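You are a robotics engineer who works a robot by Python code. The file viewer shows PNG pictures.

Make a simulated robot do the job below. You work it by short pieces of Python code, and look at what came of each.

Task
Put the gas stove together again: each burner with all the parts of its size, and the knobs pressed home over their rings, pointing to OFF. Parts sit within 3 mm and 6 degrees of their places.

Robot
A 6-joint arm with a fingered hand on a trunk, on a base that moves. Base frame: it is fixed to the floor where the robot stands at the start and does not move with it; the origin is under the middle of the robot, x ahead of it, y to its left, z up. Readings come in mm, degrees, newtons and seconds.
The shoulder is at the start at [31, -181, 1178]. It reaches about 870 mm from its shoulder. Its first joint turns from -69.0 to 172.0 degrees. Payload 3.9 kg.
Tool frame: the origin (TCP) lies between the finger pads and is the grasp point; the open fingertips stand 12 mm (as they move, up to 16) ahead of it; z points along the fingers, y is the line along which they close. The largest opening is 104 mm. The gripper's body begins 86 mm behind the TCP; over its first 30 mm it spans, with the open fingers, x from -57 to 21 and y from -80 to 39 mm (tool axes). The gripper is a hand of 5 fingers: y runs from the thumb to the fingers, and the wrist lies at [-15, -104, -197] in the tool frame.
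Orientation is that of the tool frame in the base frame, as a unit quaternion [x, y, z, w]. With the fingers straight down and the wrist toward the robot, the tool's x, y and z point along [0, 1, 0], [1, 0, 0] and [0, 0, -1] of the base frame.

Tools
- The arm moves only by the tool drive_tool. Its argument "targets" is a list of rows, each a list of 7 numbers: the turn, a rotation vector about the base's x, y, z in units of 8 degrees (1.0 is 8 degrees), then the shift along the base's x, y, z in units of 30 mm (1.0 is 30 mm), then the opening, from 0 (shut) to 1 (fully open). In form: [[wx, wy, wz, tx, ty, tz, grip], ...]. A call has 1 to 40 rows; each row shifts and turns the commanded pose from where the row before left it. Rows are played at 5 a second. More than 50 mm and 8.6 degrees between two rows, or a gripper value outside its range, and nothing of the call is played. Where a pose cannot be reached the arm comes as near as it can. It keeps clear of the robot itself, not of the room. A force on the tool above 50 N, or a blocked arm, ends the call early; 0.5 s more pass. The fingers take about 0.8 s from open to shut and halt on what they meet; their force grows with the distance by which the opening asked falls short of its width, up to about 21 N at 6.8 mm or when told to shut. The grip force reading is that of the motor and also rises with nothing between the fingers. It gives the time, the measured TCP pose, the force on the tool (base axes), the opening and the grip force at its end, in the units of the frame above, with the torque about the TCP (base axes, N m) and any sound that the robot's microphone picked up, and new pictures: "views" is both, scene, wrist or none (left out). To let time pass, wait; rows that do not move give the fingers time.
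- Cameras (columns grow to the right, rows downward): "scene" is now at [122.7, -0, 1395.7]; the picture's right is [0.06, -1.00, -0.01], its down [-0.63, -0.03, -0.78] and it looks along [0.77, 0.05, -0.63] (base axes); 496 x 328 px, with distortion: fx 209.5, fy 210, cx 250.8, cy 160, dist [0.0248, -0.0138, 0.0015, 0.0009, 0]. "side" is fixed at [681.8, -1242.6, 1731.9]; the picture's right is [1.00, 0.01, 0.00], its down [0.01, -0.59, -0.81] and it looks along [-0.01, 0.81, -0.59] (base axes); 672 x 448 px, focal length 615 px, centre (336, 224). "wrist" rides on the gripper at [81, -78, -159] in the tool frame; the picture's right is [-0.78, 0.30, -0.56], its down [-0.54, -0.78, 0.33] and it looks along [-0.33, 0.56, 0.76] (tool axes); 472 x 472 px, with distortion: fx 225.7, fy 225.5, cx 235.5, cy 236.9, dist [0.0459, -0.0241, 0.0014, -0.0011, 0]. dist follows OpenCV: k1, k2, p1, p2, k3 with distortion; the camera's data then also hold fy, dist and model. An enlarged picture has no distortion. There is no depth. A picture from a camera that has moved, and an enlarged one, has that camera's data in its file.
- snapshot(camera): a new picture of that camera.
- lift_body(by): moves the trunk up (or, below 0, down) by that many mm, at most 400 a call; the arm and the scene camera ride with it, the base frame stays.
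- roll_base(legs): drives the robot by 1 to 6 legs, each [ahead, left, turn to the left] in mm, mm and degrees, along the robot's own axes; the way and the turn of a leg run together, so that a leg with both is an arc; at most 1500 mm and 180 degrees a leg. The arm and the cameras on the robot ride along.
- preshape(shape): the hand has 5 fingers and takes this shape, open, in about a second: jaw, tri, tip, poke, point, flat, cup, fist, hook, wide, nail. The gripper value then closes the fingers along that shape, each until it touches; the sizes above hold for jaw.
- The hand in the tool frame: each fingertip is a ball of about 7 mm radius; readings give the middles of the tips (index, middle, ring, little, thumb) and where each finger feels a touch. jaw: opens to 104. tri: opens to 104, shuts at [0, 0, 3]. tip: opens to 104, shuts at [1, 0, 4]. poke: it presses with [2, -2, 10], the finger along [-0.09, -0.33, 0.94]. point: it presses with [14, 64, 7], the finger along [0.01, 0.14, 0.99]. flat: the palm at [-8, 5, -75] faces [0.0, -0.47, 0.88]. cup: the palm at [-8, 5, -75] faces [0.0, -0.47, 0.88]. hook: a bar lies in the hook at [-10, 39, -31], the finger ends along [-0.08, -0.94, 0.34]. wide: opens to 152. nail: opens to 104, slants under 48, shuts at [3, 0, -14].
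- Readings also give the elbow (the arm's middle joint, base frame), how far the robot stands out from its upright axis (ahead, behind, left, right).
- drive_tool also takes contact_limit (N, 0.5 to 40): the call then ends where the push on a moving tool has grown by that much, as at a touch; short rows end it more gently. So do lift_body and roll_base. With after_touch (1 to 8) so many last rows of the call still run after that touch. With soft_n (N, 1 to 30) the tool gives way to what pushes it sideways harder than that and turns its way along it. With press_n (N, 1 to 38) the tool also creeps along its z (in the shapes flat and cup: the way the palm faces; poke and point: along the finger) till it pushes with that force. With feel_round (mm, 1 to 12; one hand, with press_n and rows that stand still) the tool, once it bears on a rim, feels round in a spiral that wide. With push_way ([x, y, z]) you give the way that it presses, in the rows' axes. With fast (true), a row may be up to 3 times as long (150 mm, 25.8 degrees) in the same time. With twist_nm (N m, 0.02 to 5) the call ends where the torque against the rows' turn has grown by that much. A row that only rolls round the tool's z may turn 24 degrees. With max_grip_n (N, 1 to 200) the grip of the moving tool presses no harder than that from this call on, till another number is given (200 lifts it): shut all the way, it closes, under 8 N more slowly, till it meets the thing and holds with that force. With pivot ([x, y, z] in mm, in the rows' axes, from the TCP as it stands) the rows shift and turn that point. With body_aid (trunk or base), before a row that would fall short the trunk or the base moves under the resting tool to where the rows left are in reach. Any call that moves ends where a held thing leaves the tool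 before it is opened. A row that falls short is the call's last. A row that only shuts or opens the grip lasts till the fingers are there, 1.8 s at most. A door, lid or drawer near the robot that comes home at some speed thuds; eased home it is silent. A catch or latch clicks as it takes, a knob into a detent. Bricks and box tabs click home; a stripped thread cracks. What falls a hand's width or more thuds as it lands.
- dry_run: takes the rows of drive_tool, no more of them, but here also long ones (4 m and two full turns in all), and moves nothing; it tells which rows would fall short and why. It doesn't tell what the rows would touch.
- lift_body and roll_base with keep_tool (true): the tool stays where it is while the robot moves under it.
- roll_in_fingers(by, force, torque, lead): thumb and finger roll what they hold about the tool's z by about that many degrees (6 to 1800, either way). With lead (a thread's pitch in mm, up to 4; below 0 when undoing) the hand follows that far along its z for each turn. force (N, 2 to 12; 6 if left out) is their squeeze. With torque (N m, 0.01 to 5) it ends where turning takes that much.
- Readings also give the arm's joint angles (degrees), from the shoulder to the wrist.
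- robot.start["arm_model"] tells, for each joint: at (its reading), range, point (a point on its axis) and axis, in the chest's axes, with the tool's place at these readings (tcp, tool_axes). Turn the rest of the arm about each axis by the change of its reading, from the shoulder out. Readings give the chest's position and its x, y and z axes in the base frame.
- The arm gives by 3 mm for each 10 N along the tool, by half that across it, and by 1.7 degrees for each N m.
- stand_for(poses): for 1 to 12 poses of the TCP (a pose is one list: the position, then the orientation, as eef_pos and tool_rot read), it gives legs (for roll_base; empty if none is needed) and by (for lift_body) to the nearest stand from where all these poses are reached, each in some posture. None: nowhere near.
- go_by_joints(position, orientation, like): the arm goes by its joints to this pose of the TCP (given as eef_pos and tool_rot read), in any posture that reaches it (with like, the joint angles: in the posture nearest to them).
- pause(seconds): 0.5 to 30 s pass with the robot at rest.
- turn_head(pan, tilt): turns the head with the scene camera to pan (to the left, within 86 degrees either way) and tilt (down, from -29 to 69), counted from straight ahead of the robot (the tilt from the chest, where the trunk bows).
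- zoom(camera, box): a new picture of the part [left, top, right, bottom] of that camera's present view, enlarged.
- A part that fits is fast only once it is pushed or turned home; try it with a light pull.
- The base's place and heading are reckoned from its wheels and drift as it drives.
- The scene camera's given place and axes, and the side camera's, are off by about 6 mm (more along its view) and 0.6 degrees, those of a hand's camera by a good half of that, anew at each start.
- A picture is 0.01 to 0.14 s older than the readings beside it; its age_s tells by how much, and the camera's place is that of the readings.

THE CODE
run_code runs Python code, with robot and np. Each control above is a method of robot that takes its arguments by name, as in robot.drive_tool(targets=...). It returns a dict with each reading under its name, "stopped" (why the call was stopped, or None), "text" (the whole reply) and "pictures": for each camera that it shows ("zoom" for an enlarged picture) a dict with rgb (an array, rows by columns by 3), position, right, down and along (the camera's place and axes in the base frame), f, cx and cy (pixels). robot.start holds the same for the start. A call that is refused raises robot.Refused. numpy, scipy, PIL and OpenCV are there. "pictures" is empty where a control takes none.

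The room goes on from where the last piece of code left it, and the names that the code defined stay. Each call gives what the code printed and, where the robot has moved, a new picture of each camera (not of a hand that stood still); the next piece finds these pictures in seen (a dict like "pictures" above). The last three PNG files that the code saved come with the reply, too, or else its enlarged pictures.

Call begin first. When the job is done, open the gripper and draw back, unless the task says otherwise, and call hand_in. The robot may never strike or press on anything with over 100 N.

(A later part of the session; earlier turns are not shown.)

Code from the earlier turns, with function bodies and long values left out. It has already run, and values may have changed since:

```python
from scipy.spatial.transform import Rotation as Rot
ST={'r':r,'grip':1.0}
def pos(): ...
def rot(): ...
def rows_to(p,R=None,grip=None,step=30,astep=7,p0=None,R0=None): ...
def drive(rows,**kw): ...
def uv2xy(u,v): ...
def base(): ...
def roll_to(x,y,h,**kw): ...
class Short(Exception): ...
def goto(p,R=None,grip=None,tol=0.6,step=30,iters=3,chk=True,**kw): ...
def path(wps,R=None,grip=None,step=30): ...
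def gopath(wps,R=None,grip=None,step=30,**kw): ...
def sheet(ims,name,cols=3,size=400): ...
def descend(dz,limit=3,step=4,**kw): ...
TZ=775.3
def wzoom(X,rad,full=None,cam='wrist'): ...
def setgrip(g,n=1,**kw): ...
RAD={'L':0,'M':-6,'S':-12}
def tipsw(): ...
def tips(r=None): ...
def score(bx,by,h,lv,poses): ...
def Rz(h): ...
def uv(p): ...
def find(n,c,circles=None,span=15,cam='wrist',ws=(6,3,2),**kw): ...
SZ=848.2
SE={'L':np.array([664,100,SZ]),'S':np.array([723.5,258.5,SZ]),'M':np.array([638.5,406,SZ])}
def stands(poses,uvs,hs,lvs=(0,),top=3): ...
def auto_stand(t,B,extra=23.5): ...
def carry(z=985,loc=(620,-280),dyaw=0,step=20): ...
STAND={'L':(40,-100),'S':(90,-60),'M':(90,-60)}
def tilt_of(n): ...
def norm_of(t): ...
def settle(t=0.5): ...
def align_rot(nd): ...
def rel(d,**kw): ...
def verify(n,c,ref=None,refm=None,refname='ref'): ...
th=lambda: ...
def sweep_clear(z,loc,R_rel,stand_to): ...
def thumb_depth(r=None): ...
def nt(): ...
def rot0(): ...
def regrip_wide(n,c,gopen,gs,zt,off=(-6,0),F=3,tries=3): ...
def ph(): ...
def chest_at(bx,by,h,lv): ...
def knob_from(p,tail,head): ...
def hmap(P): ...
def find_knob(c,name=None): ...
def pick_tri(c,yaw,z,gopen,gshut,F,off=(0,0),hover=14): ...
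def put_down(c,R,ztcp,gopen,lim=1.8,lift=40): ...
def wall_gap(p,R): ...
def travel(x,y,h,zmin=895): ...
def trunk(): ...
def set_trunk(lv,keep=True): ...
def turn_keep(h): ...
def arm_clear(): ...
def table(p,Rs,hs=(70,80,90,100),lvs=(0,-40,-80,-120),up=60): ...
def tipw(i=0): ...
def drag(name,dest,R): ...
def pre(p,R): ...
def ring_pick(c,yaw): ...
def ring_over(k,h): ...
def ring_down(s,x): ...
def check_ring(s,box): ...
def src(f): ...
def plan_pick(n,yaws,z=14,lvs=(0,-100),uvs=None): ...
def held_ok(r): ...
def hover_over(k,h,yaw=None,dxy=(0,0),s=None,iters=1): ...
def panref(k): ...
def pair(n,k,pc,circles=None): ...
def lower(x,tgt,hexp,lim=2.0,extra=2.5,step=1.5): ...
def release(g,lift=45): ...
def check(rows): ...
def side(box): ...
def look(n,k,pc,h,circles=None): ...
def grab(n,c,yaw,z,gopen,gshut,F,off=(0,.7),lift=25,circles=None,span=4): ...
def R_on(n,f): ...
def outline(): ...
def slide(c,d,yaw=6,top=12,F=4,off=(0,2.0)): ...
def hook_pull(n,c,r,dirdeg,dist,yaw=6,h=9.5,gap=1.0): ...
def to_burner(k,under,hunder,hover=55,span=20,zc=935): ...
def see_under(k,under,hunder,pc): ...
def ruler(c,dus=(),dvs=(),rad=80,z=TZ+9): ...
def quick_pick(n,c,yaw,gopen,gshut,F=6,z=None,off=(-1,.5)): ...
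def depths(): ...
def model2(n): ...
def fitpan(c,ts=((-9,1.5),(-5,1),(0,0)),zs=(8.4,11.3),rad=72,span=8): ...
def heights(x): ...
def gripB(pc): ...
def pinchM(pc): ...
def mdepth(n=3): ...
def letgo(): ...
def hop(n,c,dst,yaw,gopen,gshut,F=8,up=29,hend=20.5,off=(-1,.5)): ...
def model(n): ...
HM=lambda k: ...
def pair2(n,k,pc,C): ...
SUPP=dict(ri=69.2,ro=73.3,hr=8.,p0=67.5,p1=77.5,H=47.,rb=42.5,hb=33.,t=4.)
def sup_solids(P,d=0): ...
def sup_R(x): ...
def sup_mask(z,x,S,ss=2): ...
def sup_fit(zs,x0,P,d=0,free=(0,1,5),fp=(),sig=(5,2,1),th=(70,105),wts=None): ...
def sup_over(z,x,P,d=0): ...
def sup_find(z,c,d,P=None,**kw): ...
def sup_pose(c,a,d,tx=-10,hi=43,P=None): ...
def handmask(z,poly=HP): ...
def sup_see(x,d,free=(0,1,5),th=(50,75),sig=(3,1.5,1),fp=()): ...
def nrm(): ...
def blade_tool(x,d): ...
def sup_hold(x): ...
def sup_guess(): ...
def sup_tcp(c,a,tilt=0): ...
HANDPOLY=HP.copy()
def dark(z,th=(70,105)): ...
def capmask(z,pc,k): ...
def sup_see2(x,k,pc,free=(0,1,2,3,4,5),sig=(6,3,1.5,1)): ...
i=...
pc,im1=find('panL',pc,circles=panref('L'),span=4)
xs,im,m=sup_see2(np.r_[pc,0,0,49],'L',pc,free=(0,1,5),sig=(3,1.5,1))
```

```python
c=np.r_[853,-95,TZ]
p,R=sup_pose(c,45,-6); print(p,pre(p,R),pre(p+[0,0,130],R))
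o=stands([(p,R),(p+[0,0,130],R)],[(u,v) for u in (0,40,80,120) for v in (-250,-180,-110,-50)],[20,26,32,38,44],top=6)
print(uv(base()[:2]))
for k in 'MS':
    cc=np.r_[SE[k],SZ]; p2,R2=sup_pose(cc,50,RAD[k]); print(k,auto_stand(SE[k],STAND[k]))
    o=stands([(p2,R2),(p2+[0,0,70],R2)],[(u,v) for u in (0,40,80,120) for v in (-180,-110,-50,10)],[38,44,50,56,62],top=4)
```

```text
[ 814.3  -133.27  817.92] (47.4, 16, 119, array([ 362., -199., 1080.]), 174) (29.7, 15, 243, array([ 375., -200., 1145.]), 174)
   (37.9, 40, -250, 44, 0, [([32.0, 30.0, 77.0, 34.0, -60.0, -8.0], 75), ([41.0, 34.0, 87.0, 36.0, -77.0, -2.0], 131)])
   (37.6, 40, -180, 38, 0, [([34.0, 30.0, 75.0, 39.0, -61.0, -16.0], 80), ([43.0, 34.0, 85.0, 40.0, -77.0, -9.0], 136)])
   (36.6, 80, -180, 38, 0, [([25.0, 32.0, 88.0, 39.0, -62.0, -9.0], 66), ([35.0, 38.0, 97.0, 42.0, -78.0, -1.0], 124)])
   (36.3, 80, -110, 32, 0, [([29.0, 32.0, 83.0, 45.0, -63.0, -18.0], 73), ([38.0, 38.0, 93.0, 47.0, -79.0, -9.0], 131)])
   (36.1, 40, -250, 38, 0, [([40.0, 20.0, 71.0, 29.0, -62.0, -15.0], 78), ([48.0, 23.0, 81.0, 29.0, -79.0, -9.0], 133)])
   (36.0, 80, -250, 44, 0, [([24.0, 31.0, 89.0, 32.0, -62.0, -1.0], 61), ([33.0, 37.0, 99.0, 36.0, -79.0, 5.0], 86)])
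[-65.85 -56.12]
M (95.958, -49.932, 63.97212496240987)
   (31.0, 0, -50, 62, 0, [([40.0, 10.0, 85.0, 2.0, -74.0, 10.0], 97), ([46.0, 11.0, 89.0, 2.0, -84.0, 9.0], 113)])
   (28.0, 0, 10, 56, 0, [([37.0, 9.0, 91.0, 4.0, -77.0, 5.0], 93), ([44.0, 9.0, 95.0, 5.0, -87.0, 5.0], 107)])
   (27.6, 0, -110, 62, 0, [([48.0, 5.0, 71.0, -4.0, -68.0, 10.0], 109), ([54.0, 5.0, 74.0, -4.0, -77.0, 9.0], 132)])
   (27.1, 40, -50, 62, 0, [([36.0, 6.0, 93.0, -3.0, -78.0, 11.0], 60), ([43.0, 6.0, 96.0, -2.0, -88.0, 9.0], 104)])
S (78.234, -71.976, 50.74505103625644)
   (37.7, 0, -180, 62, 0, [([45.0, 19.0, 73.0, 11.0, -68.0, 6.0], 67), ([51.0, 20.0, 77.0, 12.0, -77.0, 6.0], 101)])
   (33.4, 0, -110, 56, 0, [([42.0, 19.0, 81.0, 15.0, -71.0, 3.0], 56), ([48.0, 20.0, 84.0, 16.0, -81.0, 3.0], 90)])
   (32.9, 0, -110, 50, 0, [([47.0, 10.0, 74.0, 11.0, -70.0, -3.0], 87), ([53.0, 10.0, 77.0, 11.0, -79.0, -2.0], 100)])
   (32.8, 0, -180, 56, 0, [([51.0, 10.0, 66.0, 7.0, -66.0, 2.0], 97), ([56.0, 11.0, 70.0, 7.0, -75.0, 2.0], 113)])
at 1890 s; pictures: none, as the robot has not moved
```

```python
def stands2(poses,uvs,hs,lvs=(0,),top=5):
    out=[]
    for lv in lvs:
      for u,v in uvs:
          for h in hs:
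            b=uv2xy(u,v); s,info=score(*b,h,lv,poses)
            if info: out.append((round(s,1),u,v,h,lv,info))
    out.sort(key=lambda a:-a[0])
    for o in out[:top]: print('  ',o)
    return out
cc=np.r_[634,412,SZ]; p2,R2=sup_pose(cc,50,-6,tx=-8)
p,R=sup_pose(c,45,-6,tx=-8)
o=stands2([(p,R),(p+[0,0,150],R),((p+p2)/2+[0,0,110],R2),(p2+[0,0,75],R2),(p2,R2)],[(u,v) for u in (20,60,100) for v in (-170,-120,-70,-20)],[38,44,50,56,62])
```

```text
(7.0, 20, -70, 44, 0, [([23.0, 54.0, 71.0, 65.0, -53.0, -21.0], 125), ([29.0, 65.0, 81.0, 69.0, -66.0, -9.0], 206), ([44.0, 21.0, 95.0, 26.0, -89.0, -2.0], 118), ([59.0, -16.0, 65.0, -12.0, -75.0, 2.0], 181), ([53.0, -15.0, 61.0, -12.0, -66.0, 2.0], 125)])
   (4.9, 20, -120, 44, 0, [([27.0, 47.0, 73.0, 55.0, -56.0, -16.0], 110), ([35.0, 56.0, 83.0, 58.0, -72.0, -7.0], 182), ([48.0, 13.0, 89.0, 17.0, -88.0, -5.0], 123), ([67.0, -18.0, 48.0, -14.0, -67.0, 7.0], 197), ([62.0, -18.0, 43.0, -15.0, -57.0, 8.0], 142)])
   (3.6, 20, -20, 38, 0, [([35.0, 47.0, 60.0, 63.0, -59.0, -33.0], 125), ([43.0, 55.0, 72.0, 63.0, -75.0, -21.0], 192), ([45.0, 19.0, 94.0, 28.0, -90.0, -7.0], 82), ([56.0, -19.0, 71.0, -11.0, -78.0, -4.0], 177), ([50.0, -19.0, 67.0, -11.0, -69.0, -4.0], 121)])
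   (3.1, 20, -170, 50, 0, [([19.0, 52.0, 78.0, 54.0, -52.0, -5.0], 115), ([25.0, 64.0, 89.0, 61.0, -65.0, 4.0], 200), ([48.0, 15.0, 87.0, 15.0, -86.0, -1.0], 129), ([73.0, -14.0, 36.0, -15.0, -61.0, 13.0], 208), ([69.0, -14.0, 29.0, -17.0, -50.0, 16.0], 156)])
   (1.4, 20, -20, 44, 0, [([20.0, 59.0, 66.0, 75.0, -51.0, -28.0], 125), ([22.0, 74.0, 78.0, 81.0, -60.0, -15.0], 234), ([38.0, 32.0, 100.0, 35.0, -87.0, 1.0], 121), ([54.0, -13.0, 78.0, -9.0, -82.0, -2.0], 169), ([47.0, -12.0, 74.0, -8.0, -72.0, -2.0], 113)])
at 1890 s; pictures: none, as the robot has not moved
```

```python
carry(z=985,dyaw=12)
b=uv2xy(40,-180); travel(b[0],b[1],39)
setgrip(.47,2)
p,R=sup_pose(c,45,-6,tx=-8); print(pre(p,R),pre(p+[0,0,60],R))
gopath([(p+[0,0,150],R),(p+[0,0,50],R)],iters=1); settle()
z=wzoom(c+[0,0,20],105); w=handmask(z,HANDPOLY)
x,Q,e=sup_find(z,c,-6,th=(50,75),wts=[w],sig=(8,4,2,1)); print(x,e)
sheet([sup_over(z,x,SUPP,-6),side([375,230,450,300])],'a.png',2,800)
```

```text
base [  59.9 -178.9   38.7]
(0.0, 51, 82, array([ 436., -328.,  946.]), 173) (0.0, 44, 106, array([ 450., -332.,  961.]), 173)
[ 846.17 -103.55  775.3     0.      0.    -45.56] 667.54150390625
at 1900 s; pictures: scene, wrist, side, a.png
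```

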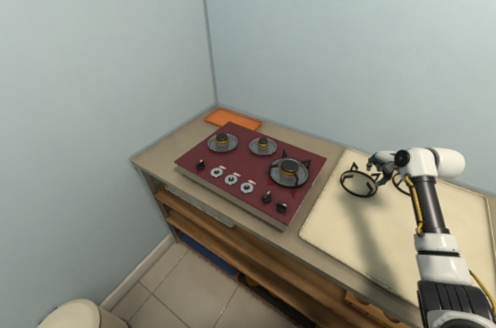

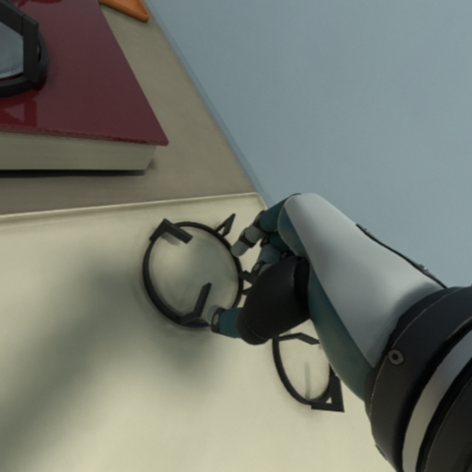

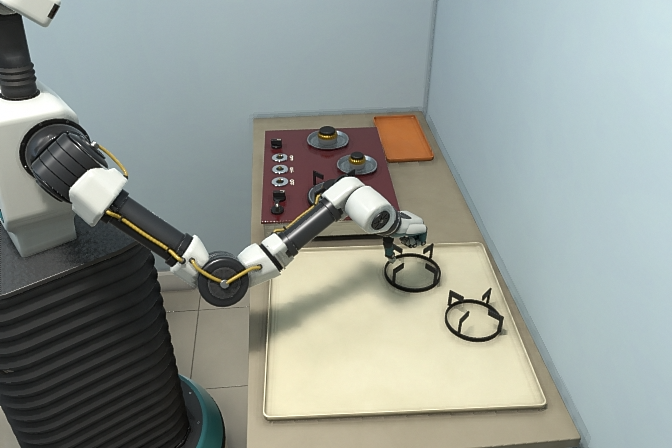

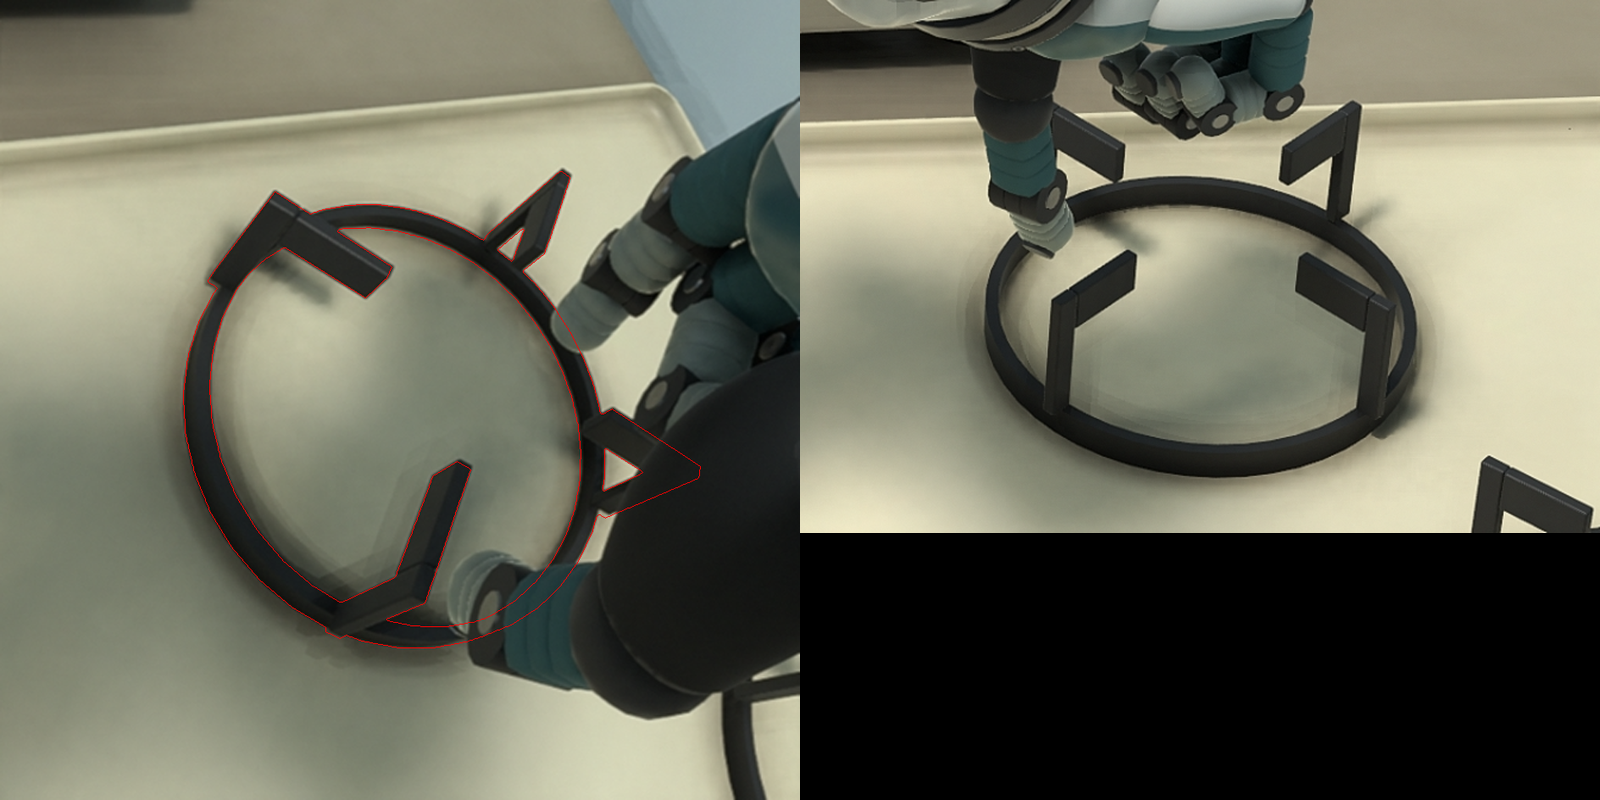

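```python
def sup_grab(x,d,tx,hi,F):
    p,R=sup_pose(x[:3],x[5],d,tx=tx,hi=hi)
    goto(p+[0,0,24],R,iters=2); settle(); x,im=sup_see(x,d)
    p,R=sup_pose(x[:3],x[5],d,tx=tx,hi=hi)
    goto(p+[0,0,24],R,iters=2); r=descend(24,2.5,4)
    if r['stopped']: raise Short(r['stopped'])
    goto(p,R,iters=2); settle(); x,im=sup_see(x,d); B=blade_tool(x,d); print(B.tolist())
    if abs(B[:,0].mean()-.3)>.8 or abs(B[:,1].mean()-1.5)>1.3:
        e=rot().apply([B[:,0].mean()-.3,B[:,1].mean()-1.5,0]); e[2]=0; goto(pos()+e,R,iters=2); settle(); x,im=sup_see(x,d); print(blade_tool(x,d).tolist())
    setgrip(.38,2,max_grip_n=4); setgrip(0,3,max_grip_n=4); r=settle(.5); tips(); print(nrm(),r['mean force'])
    if not held_ok(r): raise Short('not held')
    setgrip(0,3,max_grip_n=F); r=settle(.5); tips(); print(nrm(),r['mean force'])
    sup_hold(x); rel([0,0,14],step=4); r=settle(1); print(nrm(),r['mean force'],r['finger_gap'])
    x,im=sup_see(sup_guess(),d,free=(0,1,2,3,4,5),sig=(4,2,1)); print(blade_tool(x,d).tolist()); sup_hold(x); return x,im
x[5]+=90
xs,im=sup_grab(x,-6,-8,43.5,18)
sheet([im,wzoom(pos(),45),side([380,240,435,290])],'a.png',3,660)
```

```text
sup [ 848.64 -102.15  775.3     0.      0.     44.45] {} 335
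sup [ 846.3  -102.6   775.3     0.      0.     44.41] {} 286
[[1.3, 15.3, -4.1], [1.4, -18.2, -9.0]]
sup [ 847.09 -102.26  775.3     0.      0.     44.64] {} 346
[[-0.7, 19.2, -5.4], [-0.8, -14.3, -10.1]]
gap 32.5 F 3.8 tips [[0.0, 23.2, 3.6], [-7.8, -3.0, -55.3], [-25.9, -5.8, -62.2], [-36.1, -7.3, -68.7], [-0.4, -22.3, 2.3]] 
   touch [[0.4, 17.5, 2.7], None, None, None, [-0.6, -17.7, 3.5]] z 818.5 f [0.3, 0.0, -0.3]
[[0.4, -5.7, -0.9], [-0.2, 4.6, 1.2]] [-0.15, 0.39, -0.09]
gap 29.8 F 17.8 tips [[-1.2, 22.0, 3.7], [-8.1, -2.5, -59.3], [-24.9, -3.8, -64.8], [-37.0, -6.5, -69.9], [0.2, -21.6, 2.7]] 
   touch [[-1.0, 17.6, 3.3], None, None, None, [-1.0, -16.6, 3.6]] z 818.3 f [-0.5, -0.3, -0.8]
[[0.2, -4.4, -0.4], [-1.2, 5.0, 0.9]] [-0.14, -0.06, 0.08]
[[0.6, -4.2, -0.8], [-0.5, 4.4, -0.4]] [0.02, -0.22, -2.11] 29.7
sup [ 845.02 -104.34  789.34   -0.54    0.3    43.95] {} 332
[[0.7, 17.3, -4.7], [0.9, -16.2, -9.7]]
at 1917 s; pictures: scene, wrist, side, a.png
```

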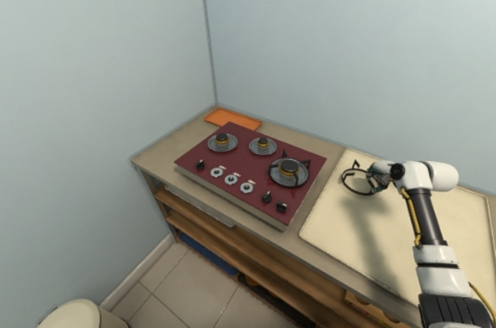

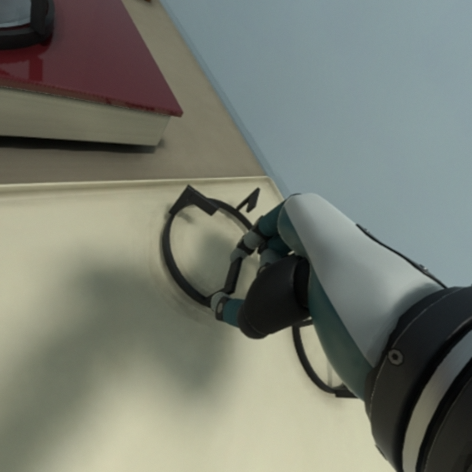

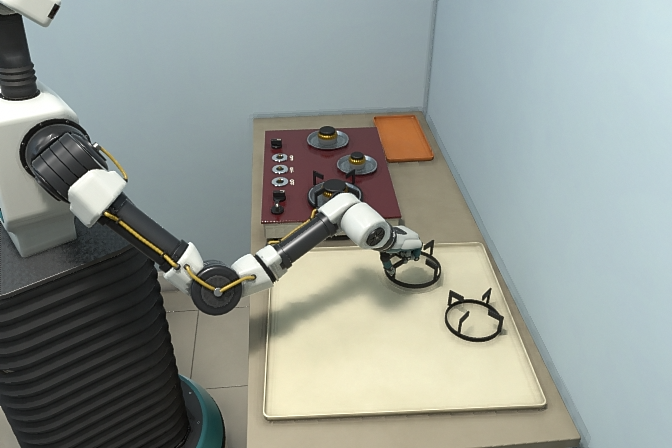

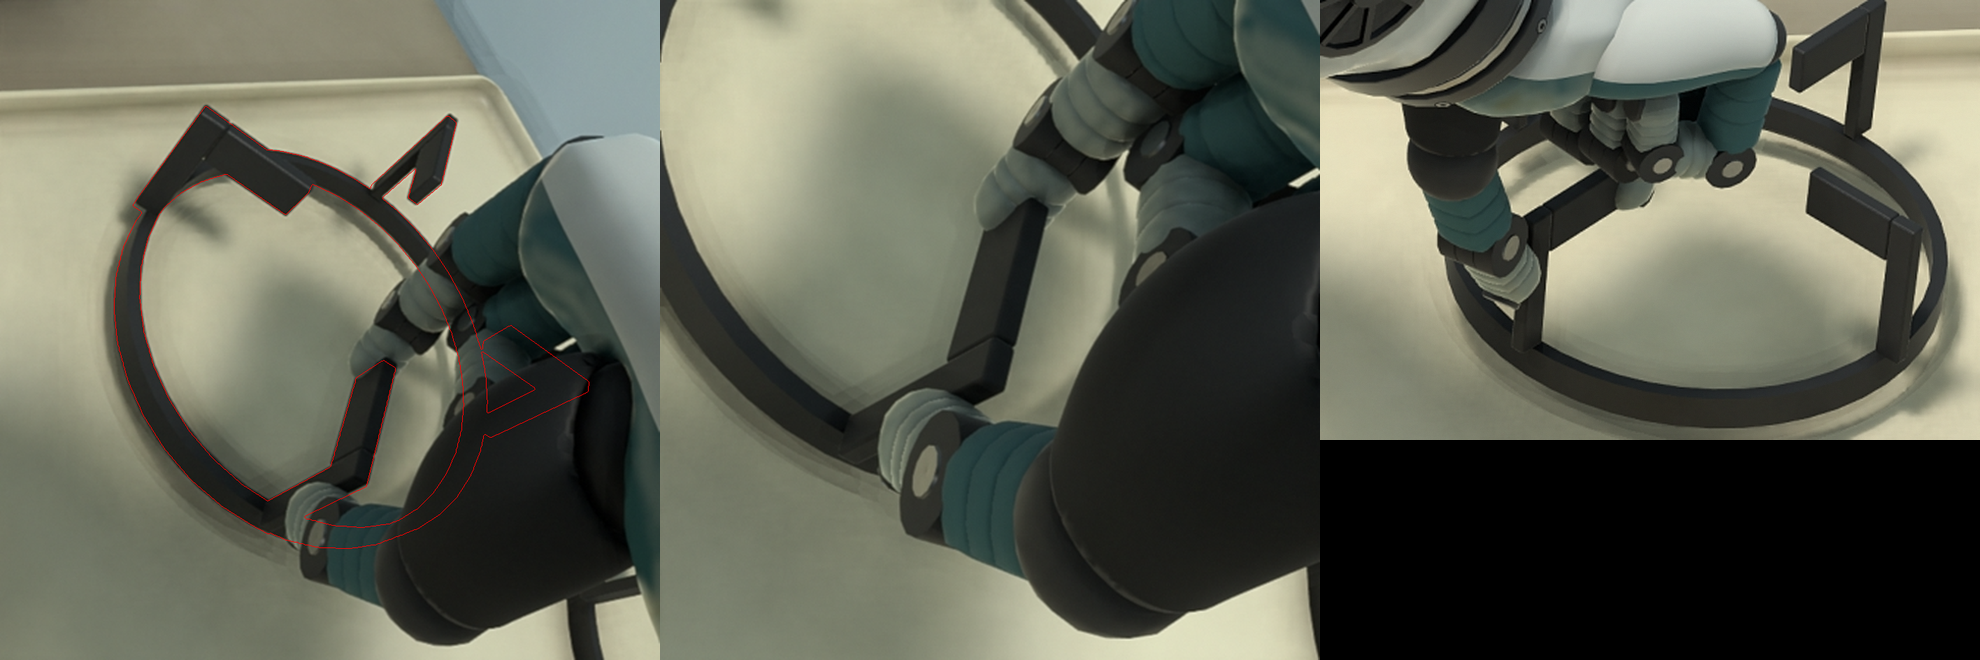

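```python
def chk(lbl,d=-6):
    global xs
    r=settle(.5); xs,im=sup_see(sup_guess(),d,free=(0,1,2,3,4,5),sig=(3,1.5,1)); sup_hold(xs); B=blade_tool(xs,d); print(lbl,B.tolist(),nrm(),r['finger_gap'],r['grasp_force']); return B
rel([0,0,20],step=4); rel([0,0,-20],step=4); B=chk('slow')
if B[0,2]<-2.5:
    rel([0,0,20],step=10); rel([0,0,-20],step=10); B=chk('medium')
if B[0,2]<-2.5:
    rel([-30,-10,0],step=10); rel([30,10,0],step=10); B=chk('sideways')
```

```text
sup [ 844.38 -104.63  789.07   -1.4    -0.03   45.58] {} 338
slow [[-0.2, 17.9, -5.1], [-0.9, -15.5, -10.3]] [[0.1, -3.1, -0.8], [-0.6, 3.9, 1.3]] 29.7 17.8
sup [ 845.81 -104.01  789.62   -1.     -0.29   45.42] {} 350
medium [[1.2, 16.4, -3.8], [0.6, -17.1, -8.8]] [[-0.1, -4.3, -1.1], [0.5, 4.4, -0.3]] 29.0 18.0
sup [ 846.74 -104.95  792.06   -0.34    0.24   43.9 ] {} 355
sideways [[-0.3, 17.6, -6.0], [-0.0, -16.0, -10.8]] [[-0.4, -4.3, -0.9], [0.5, 5.1, 0.4]] 29.0 18.1
at 1925 s; pictures: scene, wrist, side, 3228_zoom.png, 3234_zoom.png, 3240_zoom.png
```

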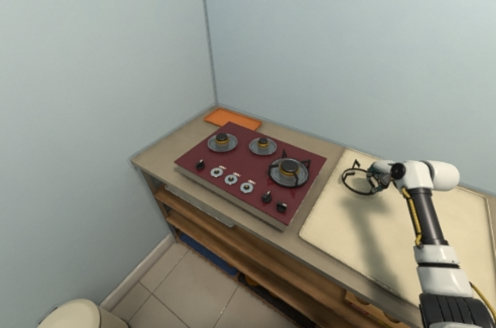

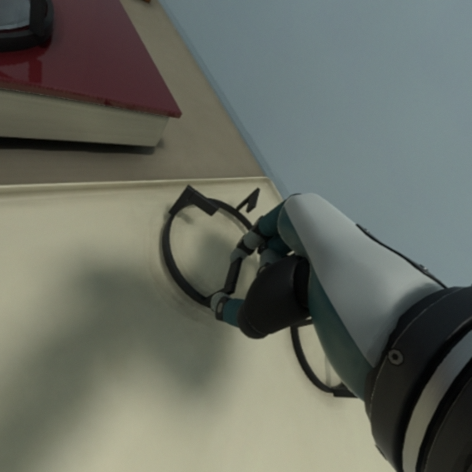

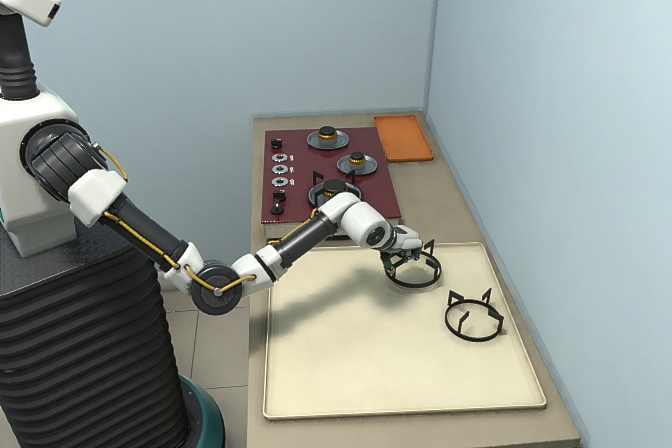

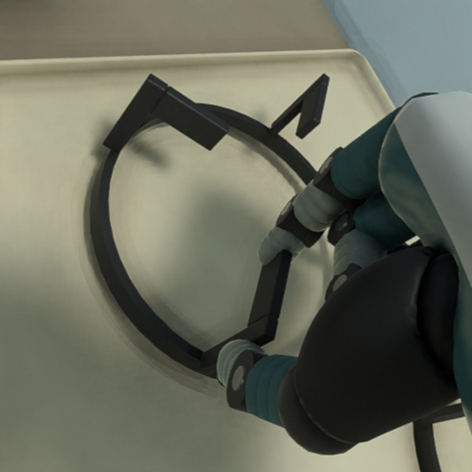

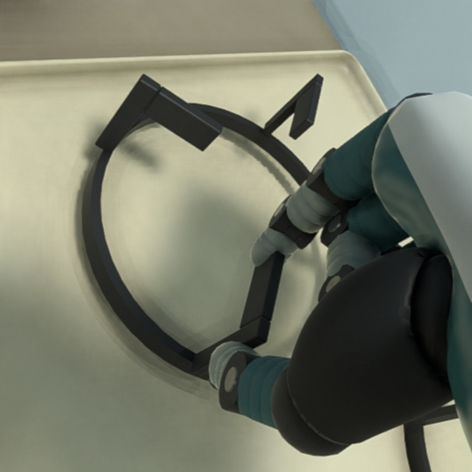

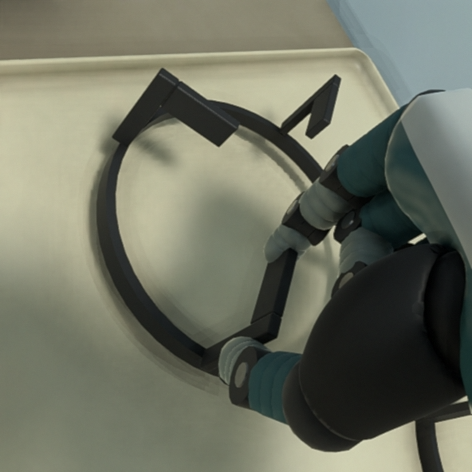

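```python
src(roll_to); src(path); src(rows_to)
def fixz(): return robot.zoom(camera='wrist',box=[180,228,270,318])['pictures']['zoom']['rgb']
f0=fixz()
b=base(); r=roll_to(b[0]-25,b[1]-30,b[2]); print(base(),r['stopped']); chk('base'); f1=fixz()
sheet([f0,f1,(np.abs(f0.astype(int)-f1.astype(int))*3).clip(0,255)],'a.png',3,600)
```

```text
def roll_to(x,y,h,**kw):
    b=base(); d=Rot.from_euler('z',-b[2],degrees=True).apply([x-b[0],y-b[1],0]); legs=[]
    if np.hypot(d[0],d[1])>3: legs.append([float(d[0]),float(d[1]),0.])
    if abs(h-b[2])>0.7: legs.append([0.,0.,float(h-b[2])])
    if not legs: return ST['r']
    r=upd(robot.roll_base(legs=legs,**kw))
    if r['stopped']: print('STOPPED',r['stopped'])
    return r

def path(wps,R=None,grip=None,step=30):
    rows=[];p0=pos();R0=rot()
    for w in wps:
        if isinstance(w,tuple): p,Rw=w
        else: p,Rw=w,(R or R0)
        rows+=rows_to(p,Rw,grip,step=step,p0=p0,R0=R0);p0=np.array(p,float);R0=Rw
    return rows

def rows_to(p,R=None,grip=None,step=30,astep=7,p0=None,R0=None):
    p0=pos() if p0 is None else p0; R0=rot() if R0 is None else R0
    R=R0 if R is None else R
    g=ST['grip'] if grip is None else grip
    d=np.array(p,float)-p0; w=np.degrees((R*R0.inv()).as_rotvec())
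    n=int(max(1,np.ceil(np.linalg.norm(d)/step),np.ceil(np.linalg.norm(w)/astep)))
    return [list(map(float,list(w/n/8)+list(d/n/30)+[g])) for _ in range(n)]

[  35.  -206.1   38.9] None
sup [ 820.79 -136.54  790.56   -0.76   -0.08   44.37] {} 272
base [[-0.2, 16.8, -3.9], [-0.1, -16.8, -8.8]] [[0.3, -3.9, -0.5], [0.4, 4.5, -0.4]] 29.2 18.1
at 1927 s; pictures: scene, wrist, side, a.png
```

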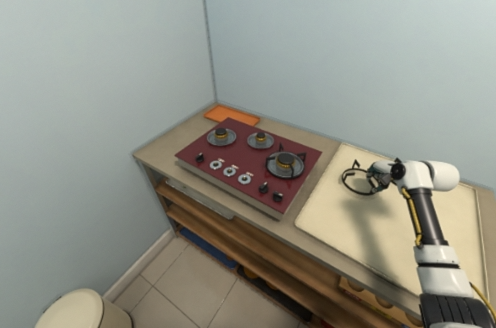

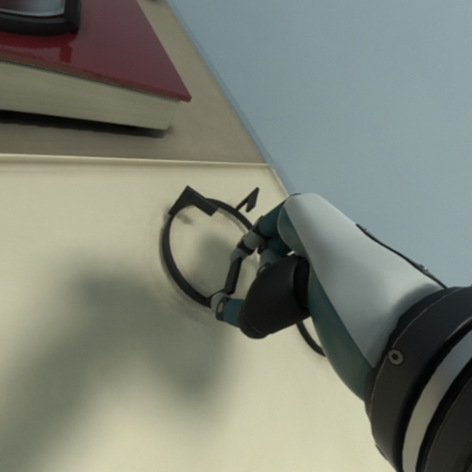

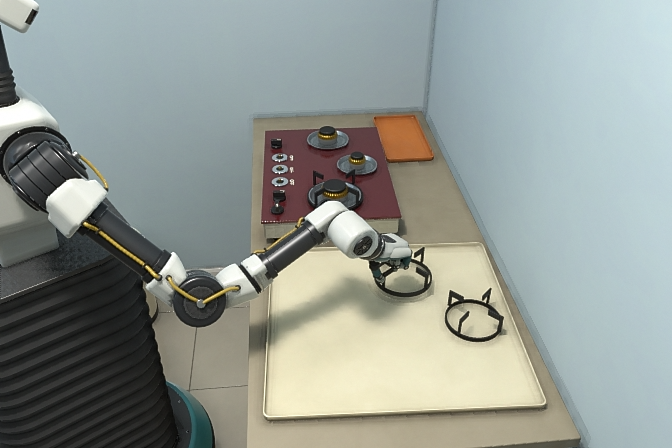

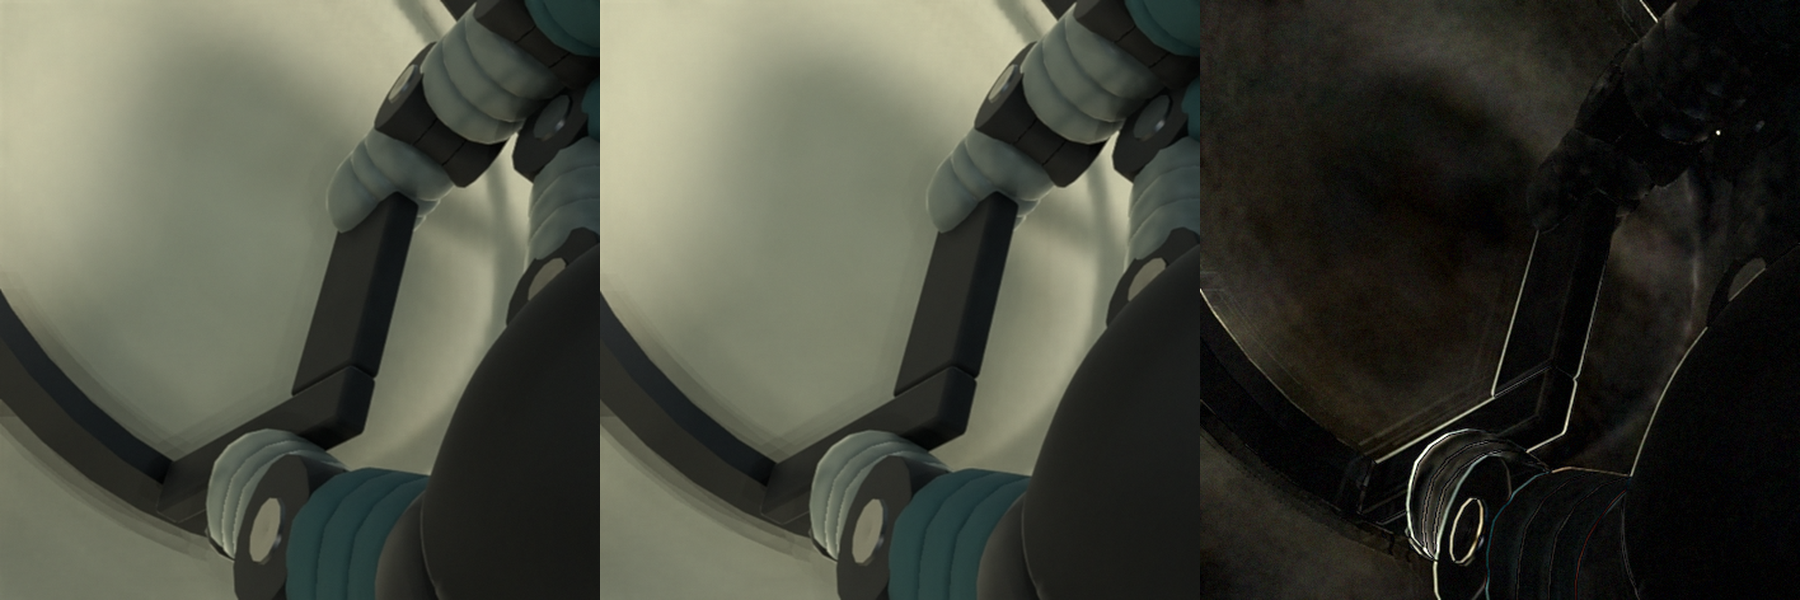

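```python
def smooth(wps,v=10,a=2.5,w=2.0):
    """ease through the poses; v mm and w degrees a row at most"""
    P=[(pos(),rot())]+[(np.array(p,float),R) for p,R in wps]
    L=[max(np.linalg.norm(P[i+1][0]-P[i][0]),np.degrees((P[i+1][1]*P[i][1].inv()).magnitude())*v/w,1e-6) for i in range(len(P)-1)]; S=np.r_[0,np.cumsum(L)]
    st=[];n=1
    while True:
        st=np.minimum(v,a*np.minimum(np.arange(1,n+1),np.arange(n,0,-1)))
        if st.sum()>=S[-1]: break
        n+=1
    s=np.r_[0,np.cumsum(st)]*S[-1]/st.sum()
    def at(t):
        i=min(np.searchsorted(S,t,side='right')-1,len(L)-1); f=(t-S[i])/L[i]
        return P[i][0]+(P[i+1][0]-P[i][0])*f, Rot.from_rotvec((P[i+1][1]*P[i][1].inv()).as_rotvec()*f)*P[i][1]
    Q=[at(t) for t in s]
    rows=[list(map(float,list(np.degrees((Q[i+1][1]*Q[i][1].inv()).as_rotvec())/8)+list((Q[i+1][0]-Q[i][0])/30)+[ST['grip']])) for i in range(len(Q)-1)]
    check(path(wps,None,None,30))
    r=drive(rows)
    if r['stopped']: raise Short(r['text'])
    return r
g=sup_guess(); b=base(); tgt=np.r_[b[:2],0]+Rz(b[2]).apply([688,-302,SZ+76]); print(g,tgt)
smooth([sup_tcp([g[0]-15,g[1]+5,SZ+10],g[5])]); f1=fixz()
smooth([sup_tcp([g[0]-30,g[1]+30,SZ+70],g[5]-4),sup_tcp(tgt,b[2]-6)]); f2=fixz(); r=settle(.5); print(nrm(),r['mean force'],r['finger_gap'],sup_guess())
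sheet([f0,f1,f2],'a.png',3,600)
```

```text
[ 820.79 -136.54  790.56   -0.76   -0.08   44.37] [760.08  -8.99 924.2 ]
[[0.4, -4.3, -0.3], [-0.2, 5.0, 0.7]] [-0.1, 0.11, -2.13] 28.8 [758.01  -7.3  923.86   0.23   0.07  33.33]
at 1935 s; pictures: scene, wrist, side, a.png
```

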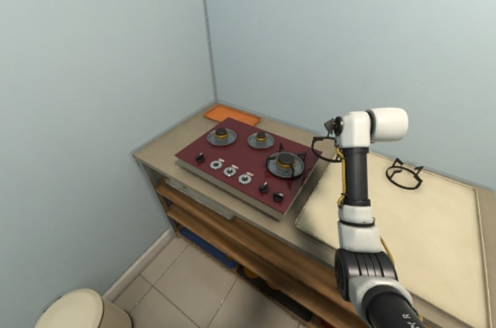

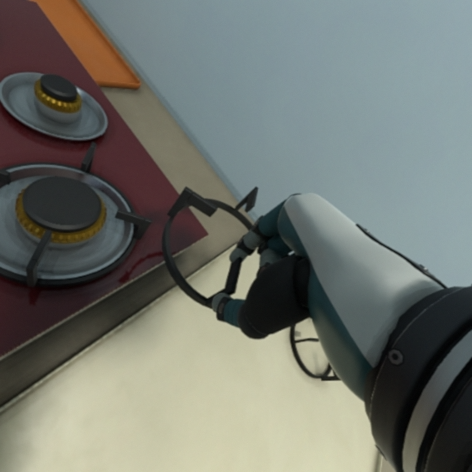

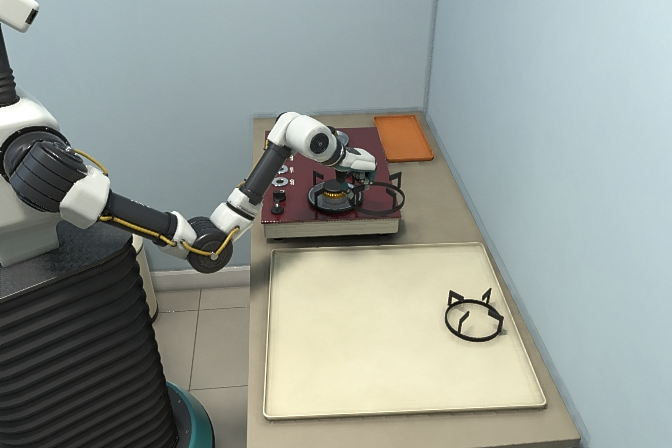

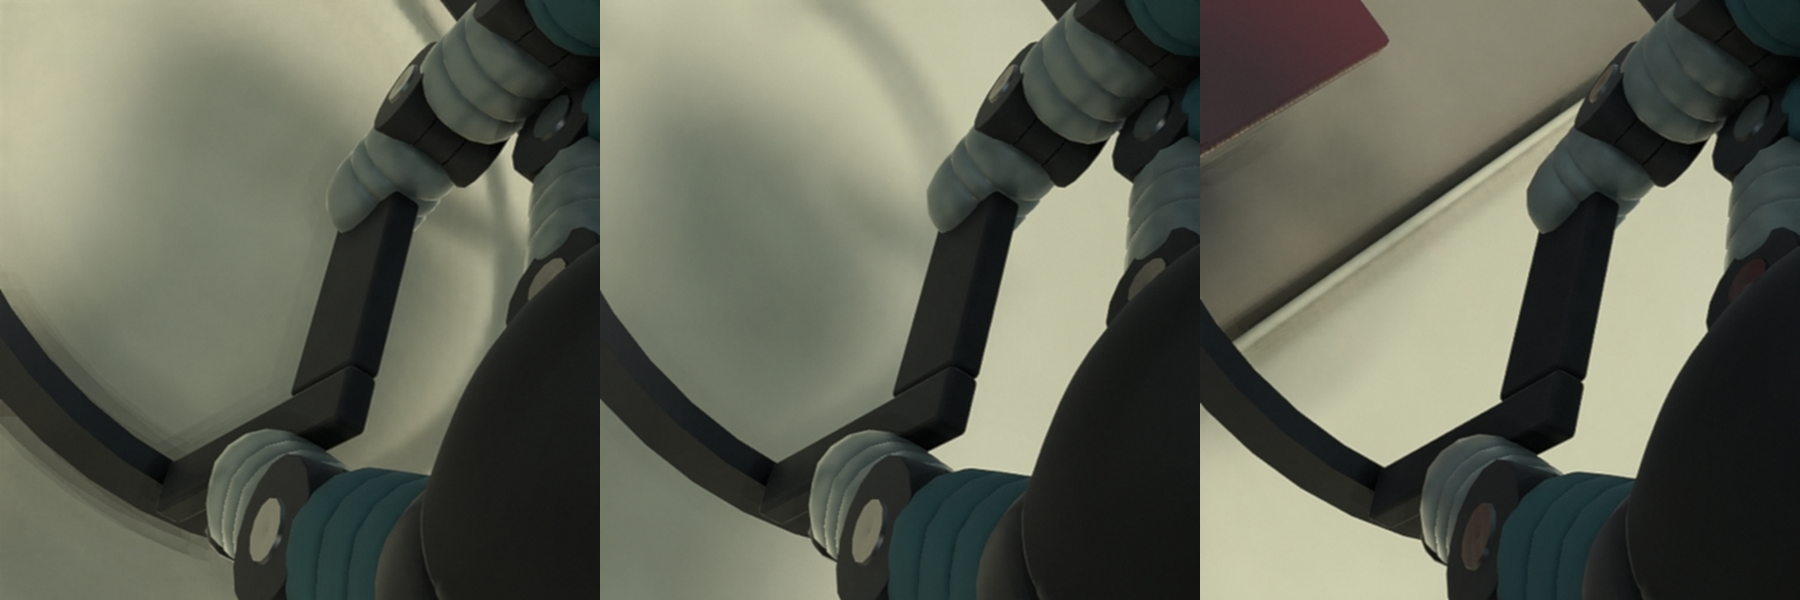

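```python
tips(); b=uv2xy(0,10); b0=base()
r=roll_to(b[0],b[1],b0[2],contact_limit=8); f3=fixz(); print(base(),r['stopped'],nrm()); tips()
sheet([f0,f2,f3],'a.png',3,600)
```

```text
gap 28.8 F 17.8 tips [[-1.2, 22.0, 3.7], [-8.1, -2.5, -59.3], [-25.2, -3.9, -65.7], [-37.0, -6.5, -69.9], [-1.3, -22.4, 2.4]] 
   touch [[-0.8, 17.7, 3.4], None, None, None, [-1.5, -17.4, 3.1]] z 968.7 f [0.4, 1.0, -1.9]
[ 2.6  4.8 38.7] None [[-0.1, -3.9, -0.8], [-0.2, 5.6, 0.9]]
gap 28.8 F 18.0 tips [[-1.2, 22.0, 3.7], [-8.1, -2.5, -59.3], [-25.2, -3.9, -65.7], [-37.0, -6.5, -69.9], [-1.3, -22.4, 2.4]] 
   touch [[-1.3, 18.1, 2.9], None, None, None, [-1.5, -16.8, 3.3]] z 969.5 f [0.2, -0.1, -2.2]
at 1940 s; pictures: scene, wrist, side, a.png
```

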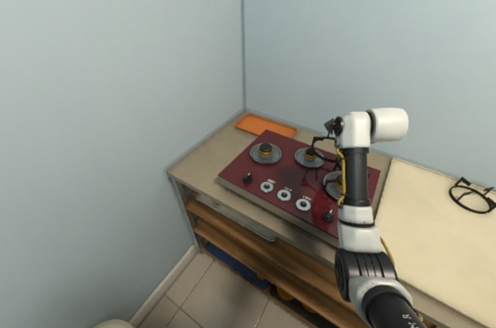

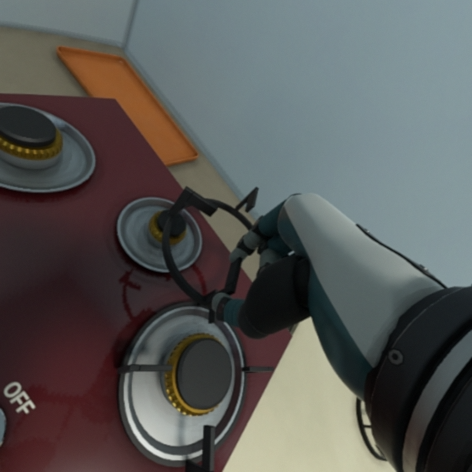

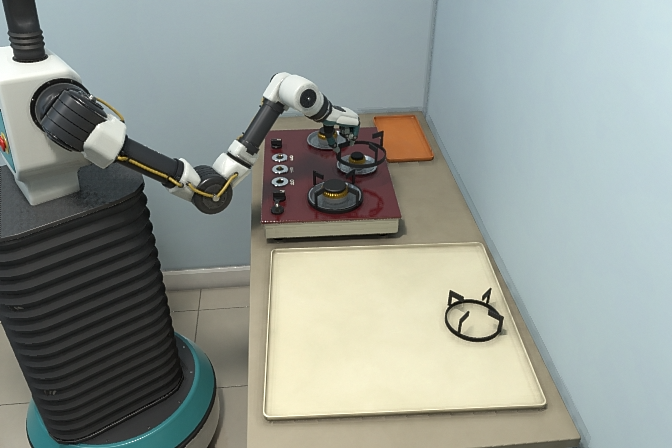

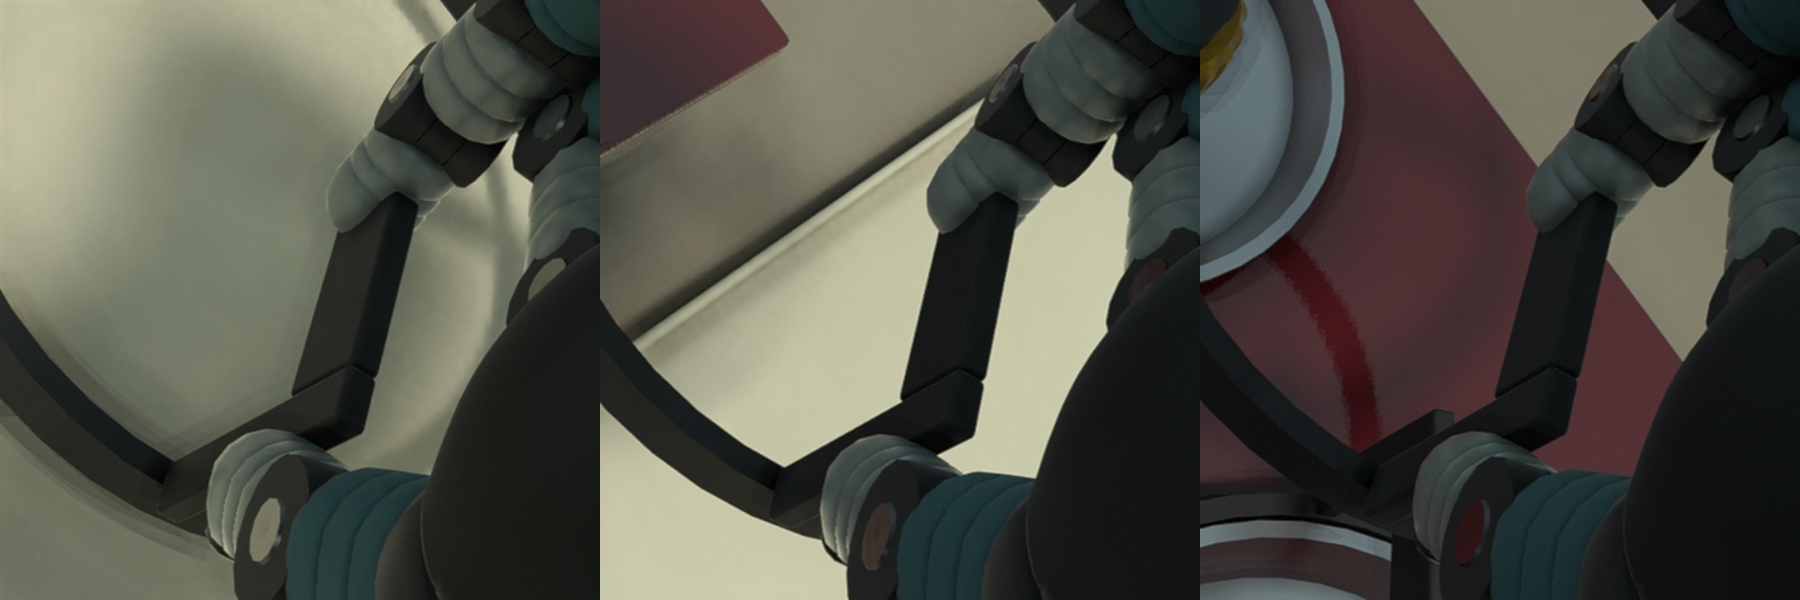

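```python
b=base(); r=roll_to(b[0],b[1],56,contact_limit=8); r=settle(1); f3=fixz(); print(base(),r['stopped'],nrm(),r['mean force']); g=sup_guess(); print(g)
pc,im1=find('panM',np.r_[634,412,SZ],circles=panref('M'),span=20)
sheet([f0,f3,im1,side([295,105,365,165])],'a.png',2,700)
```

```text
[ 4.9  4.5 55.4] None [[0.1, -4.3, -0.6], [-0.5, 4.9, -1.3]] [-0.06, 0.13, -1.76]
[637.25 400.7  923.83   0.12   0.24  49.85]
panM at [635.34 411.68 848.2 ] moved [ 1.34 -0.32] (0.38, 80, 95)
at 1943 s; pictures: scene, wrist, side, a.png
```

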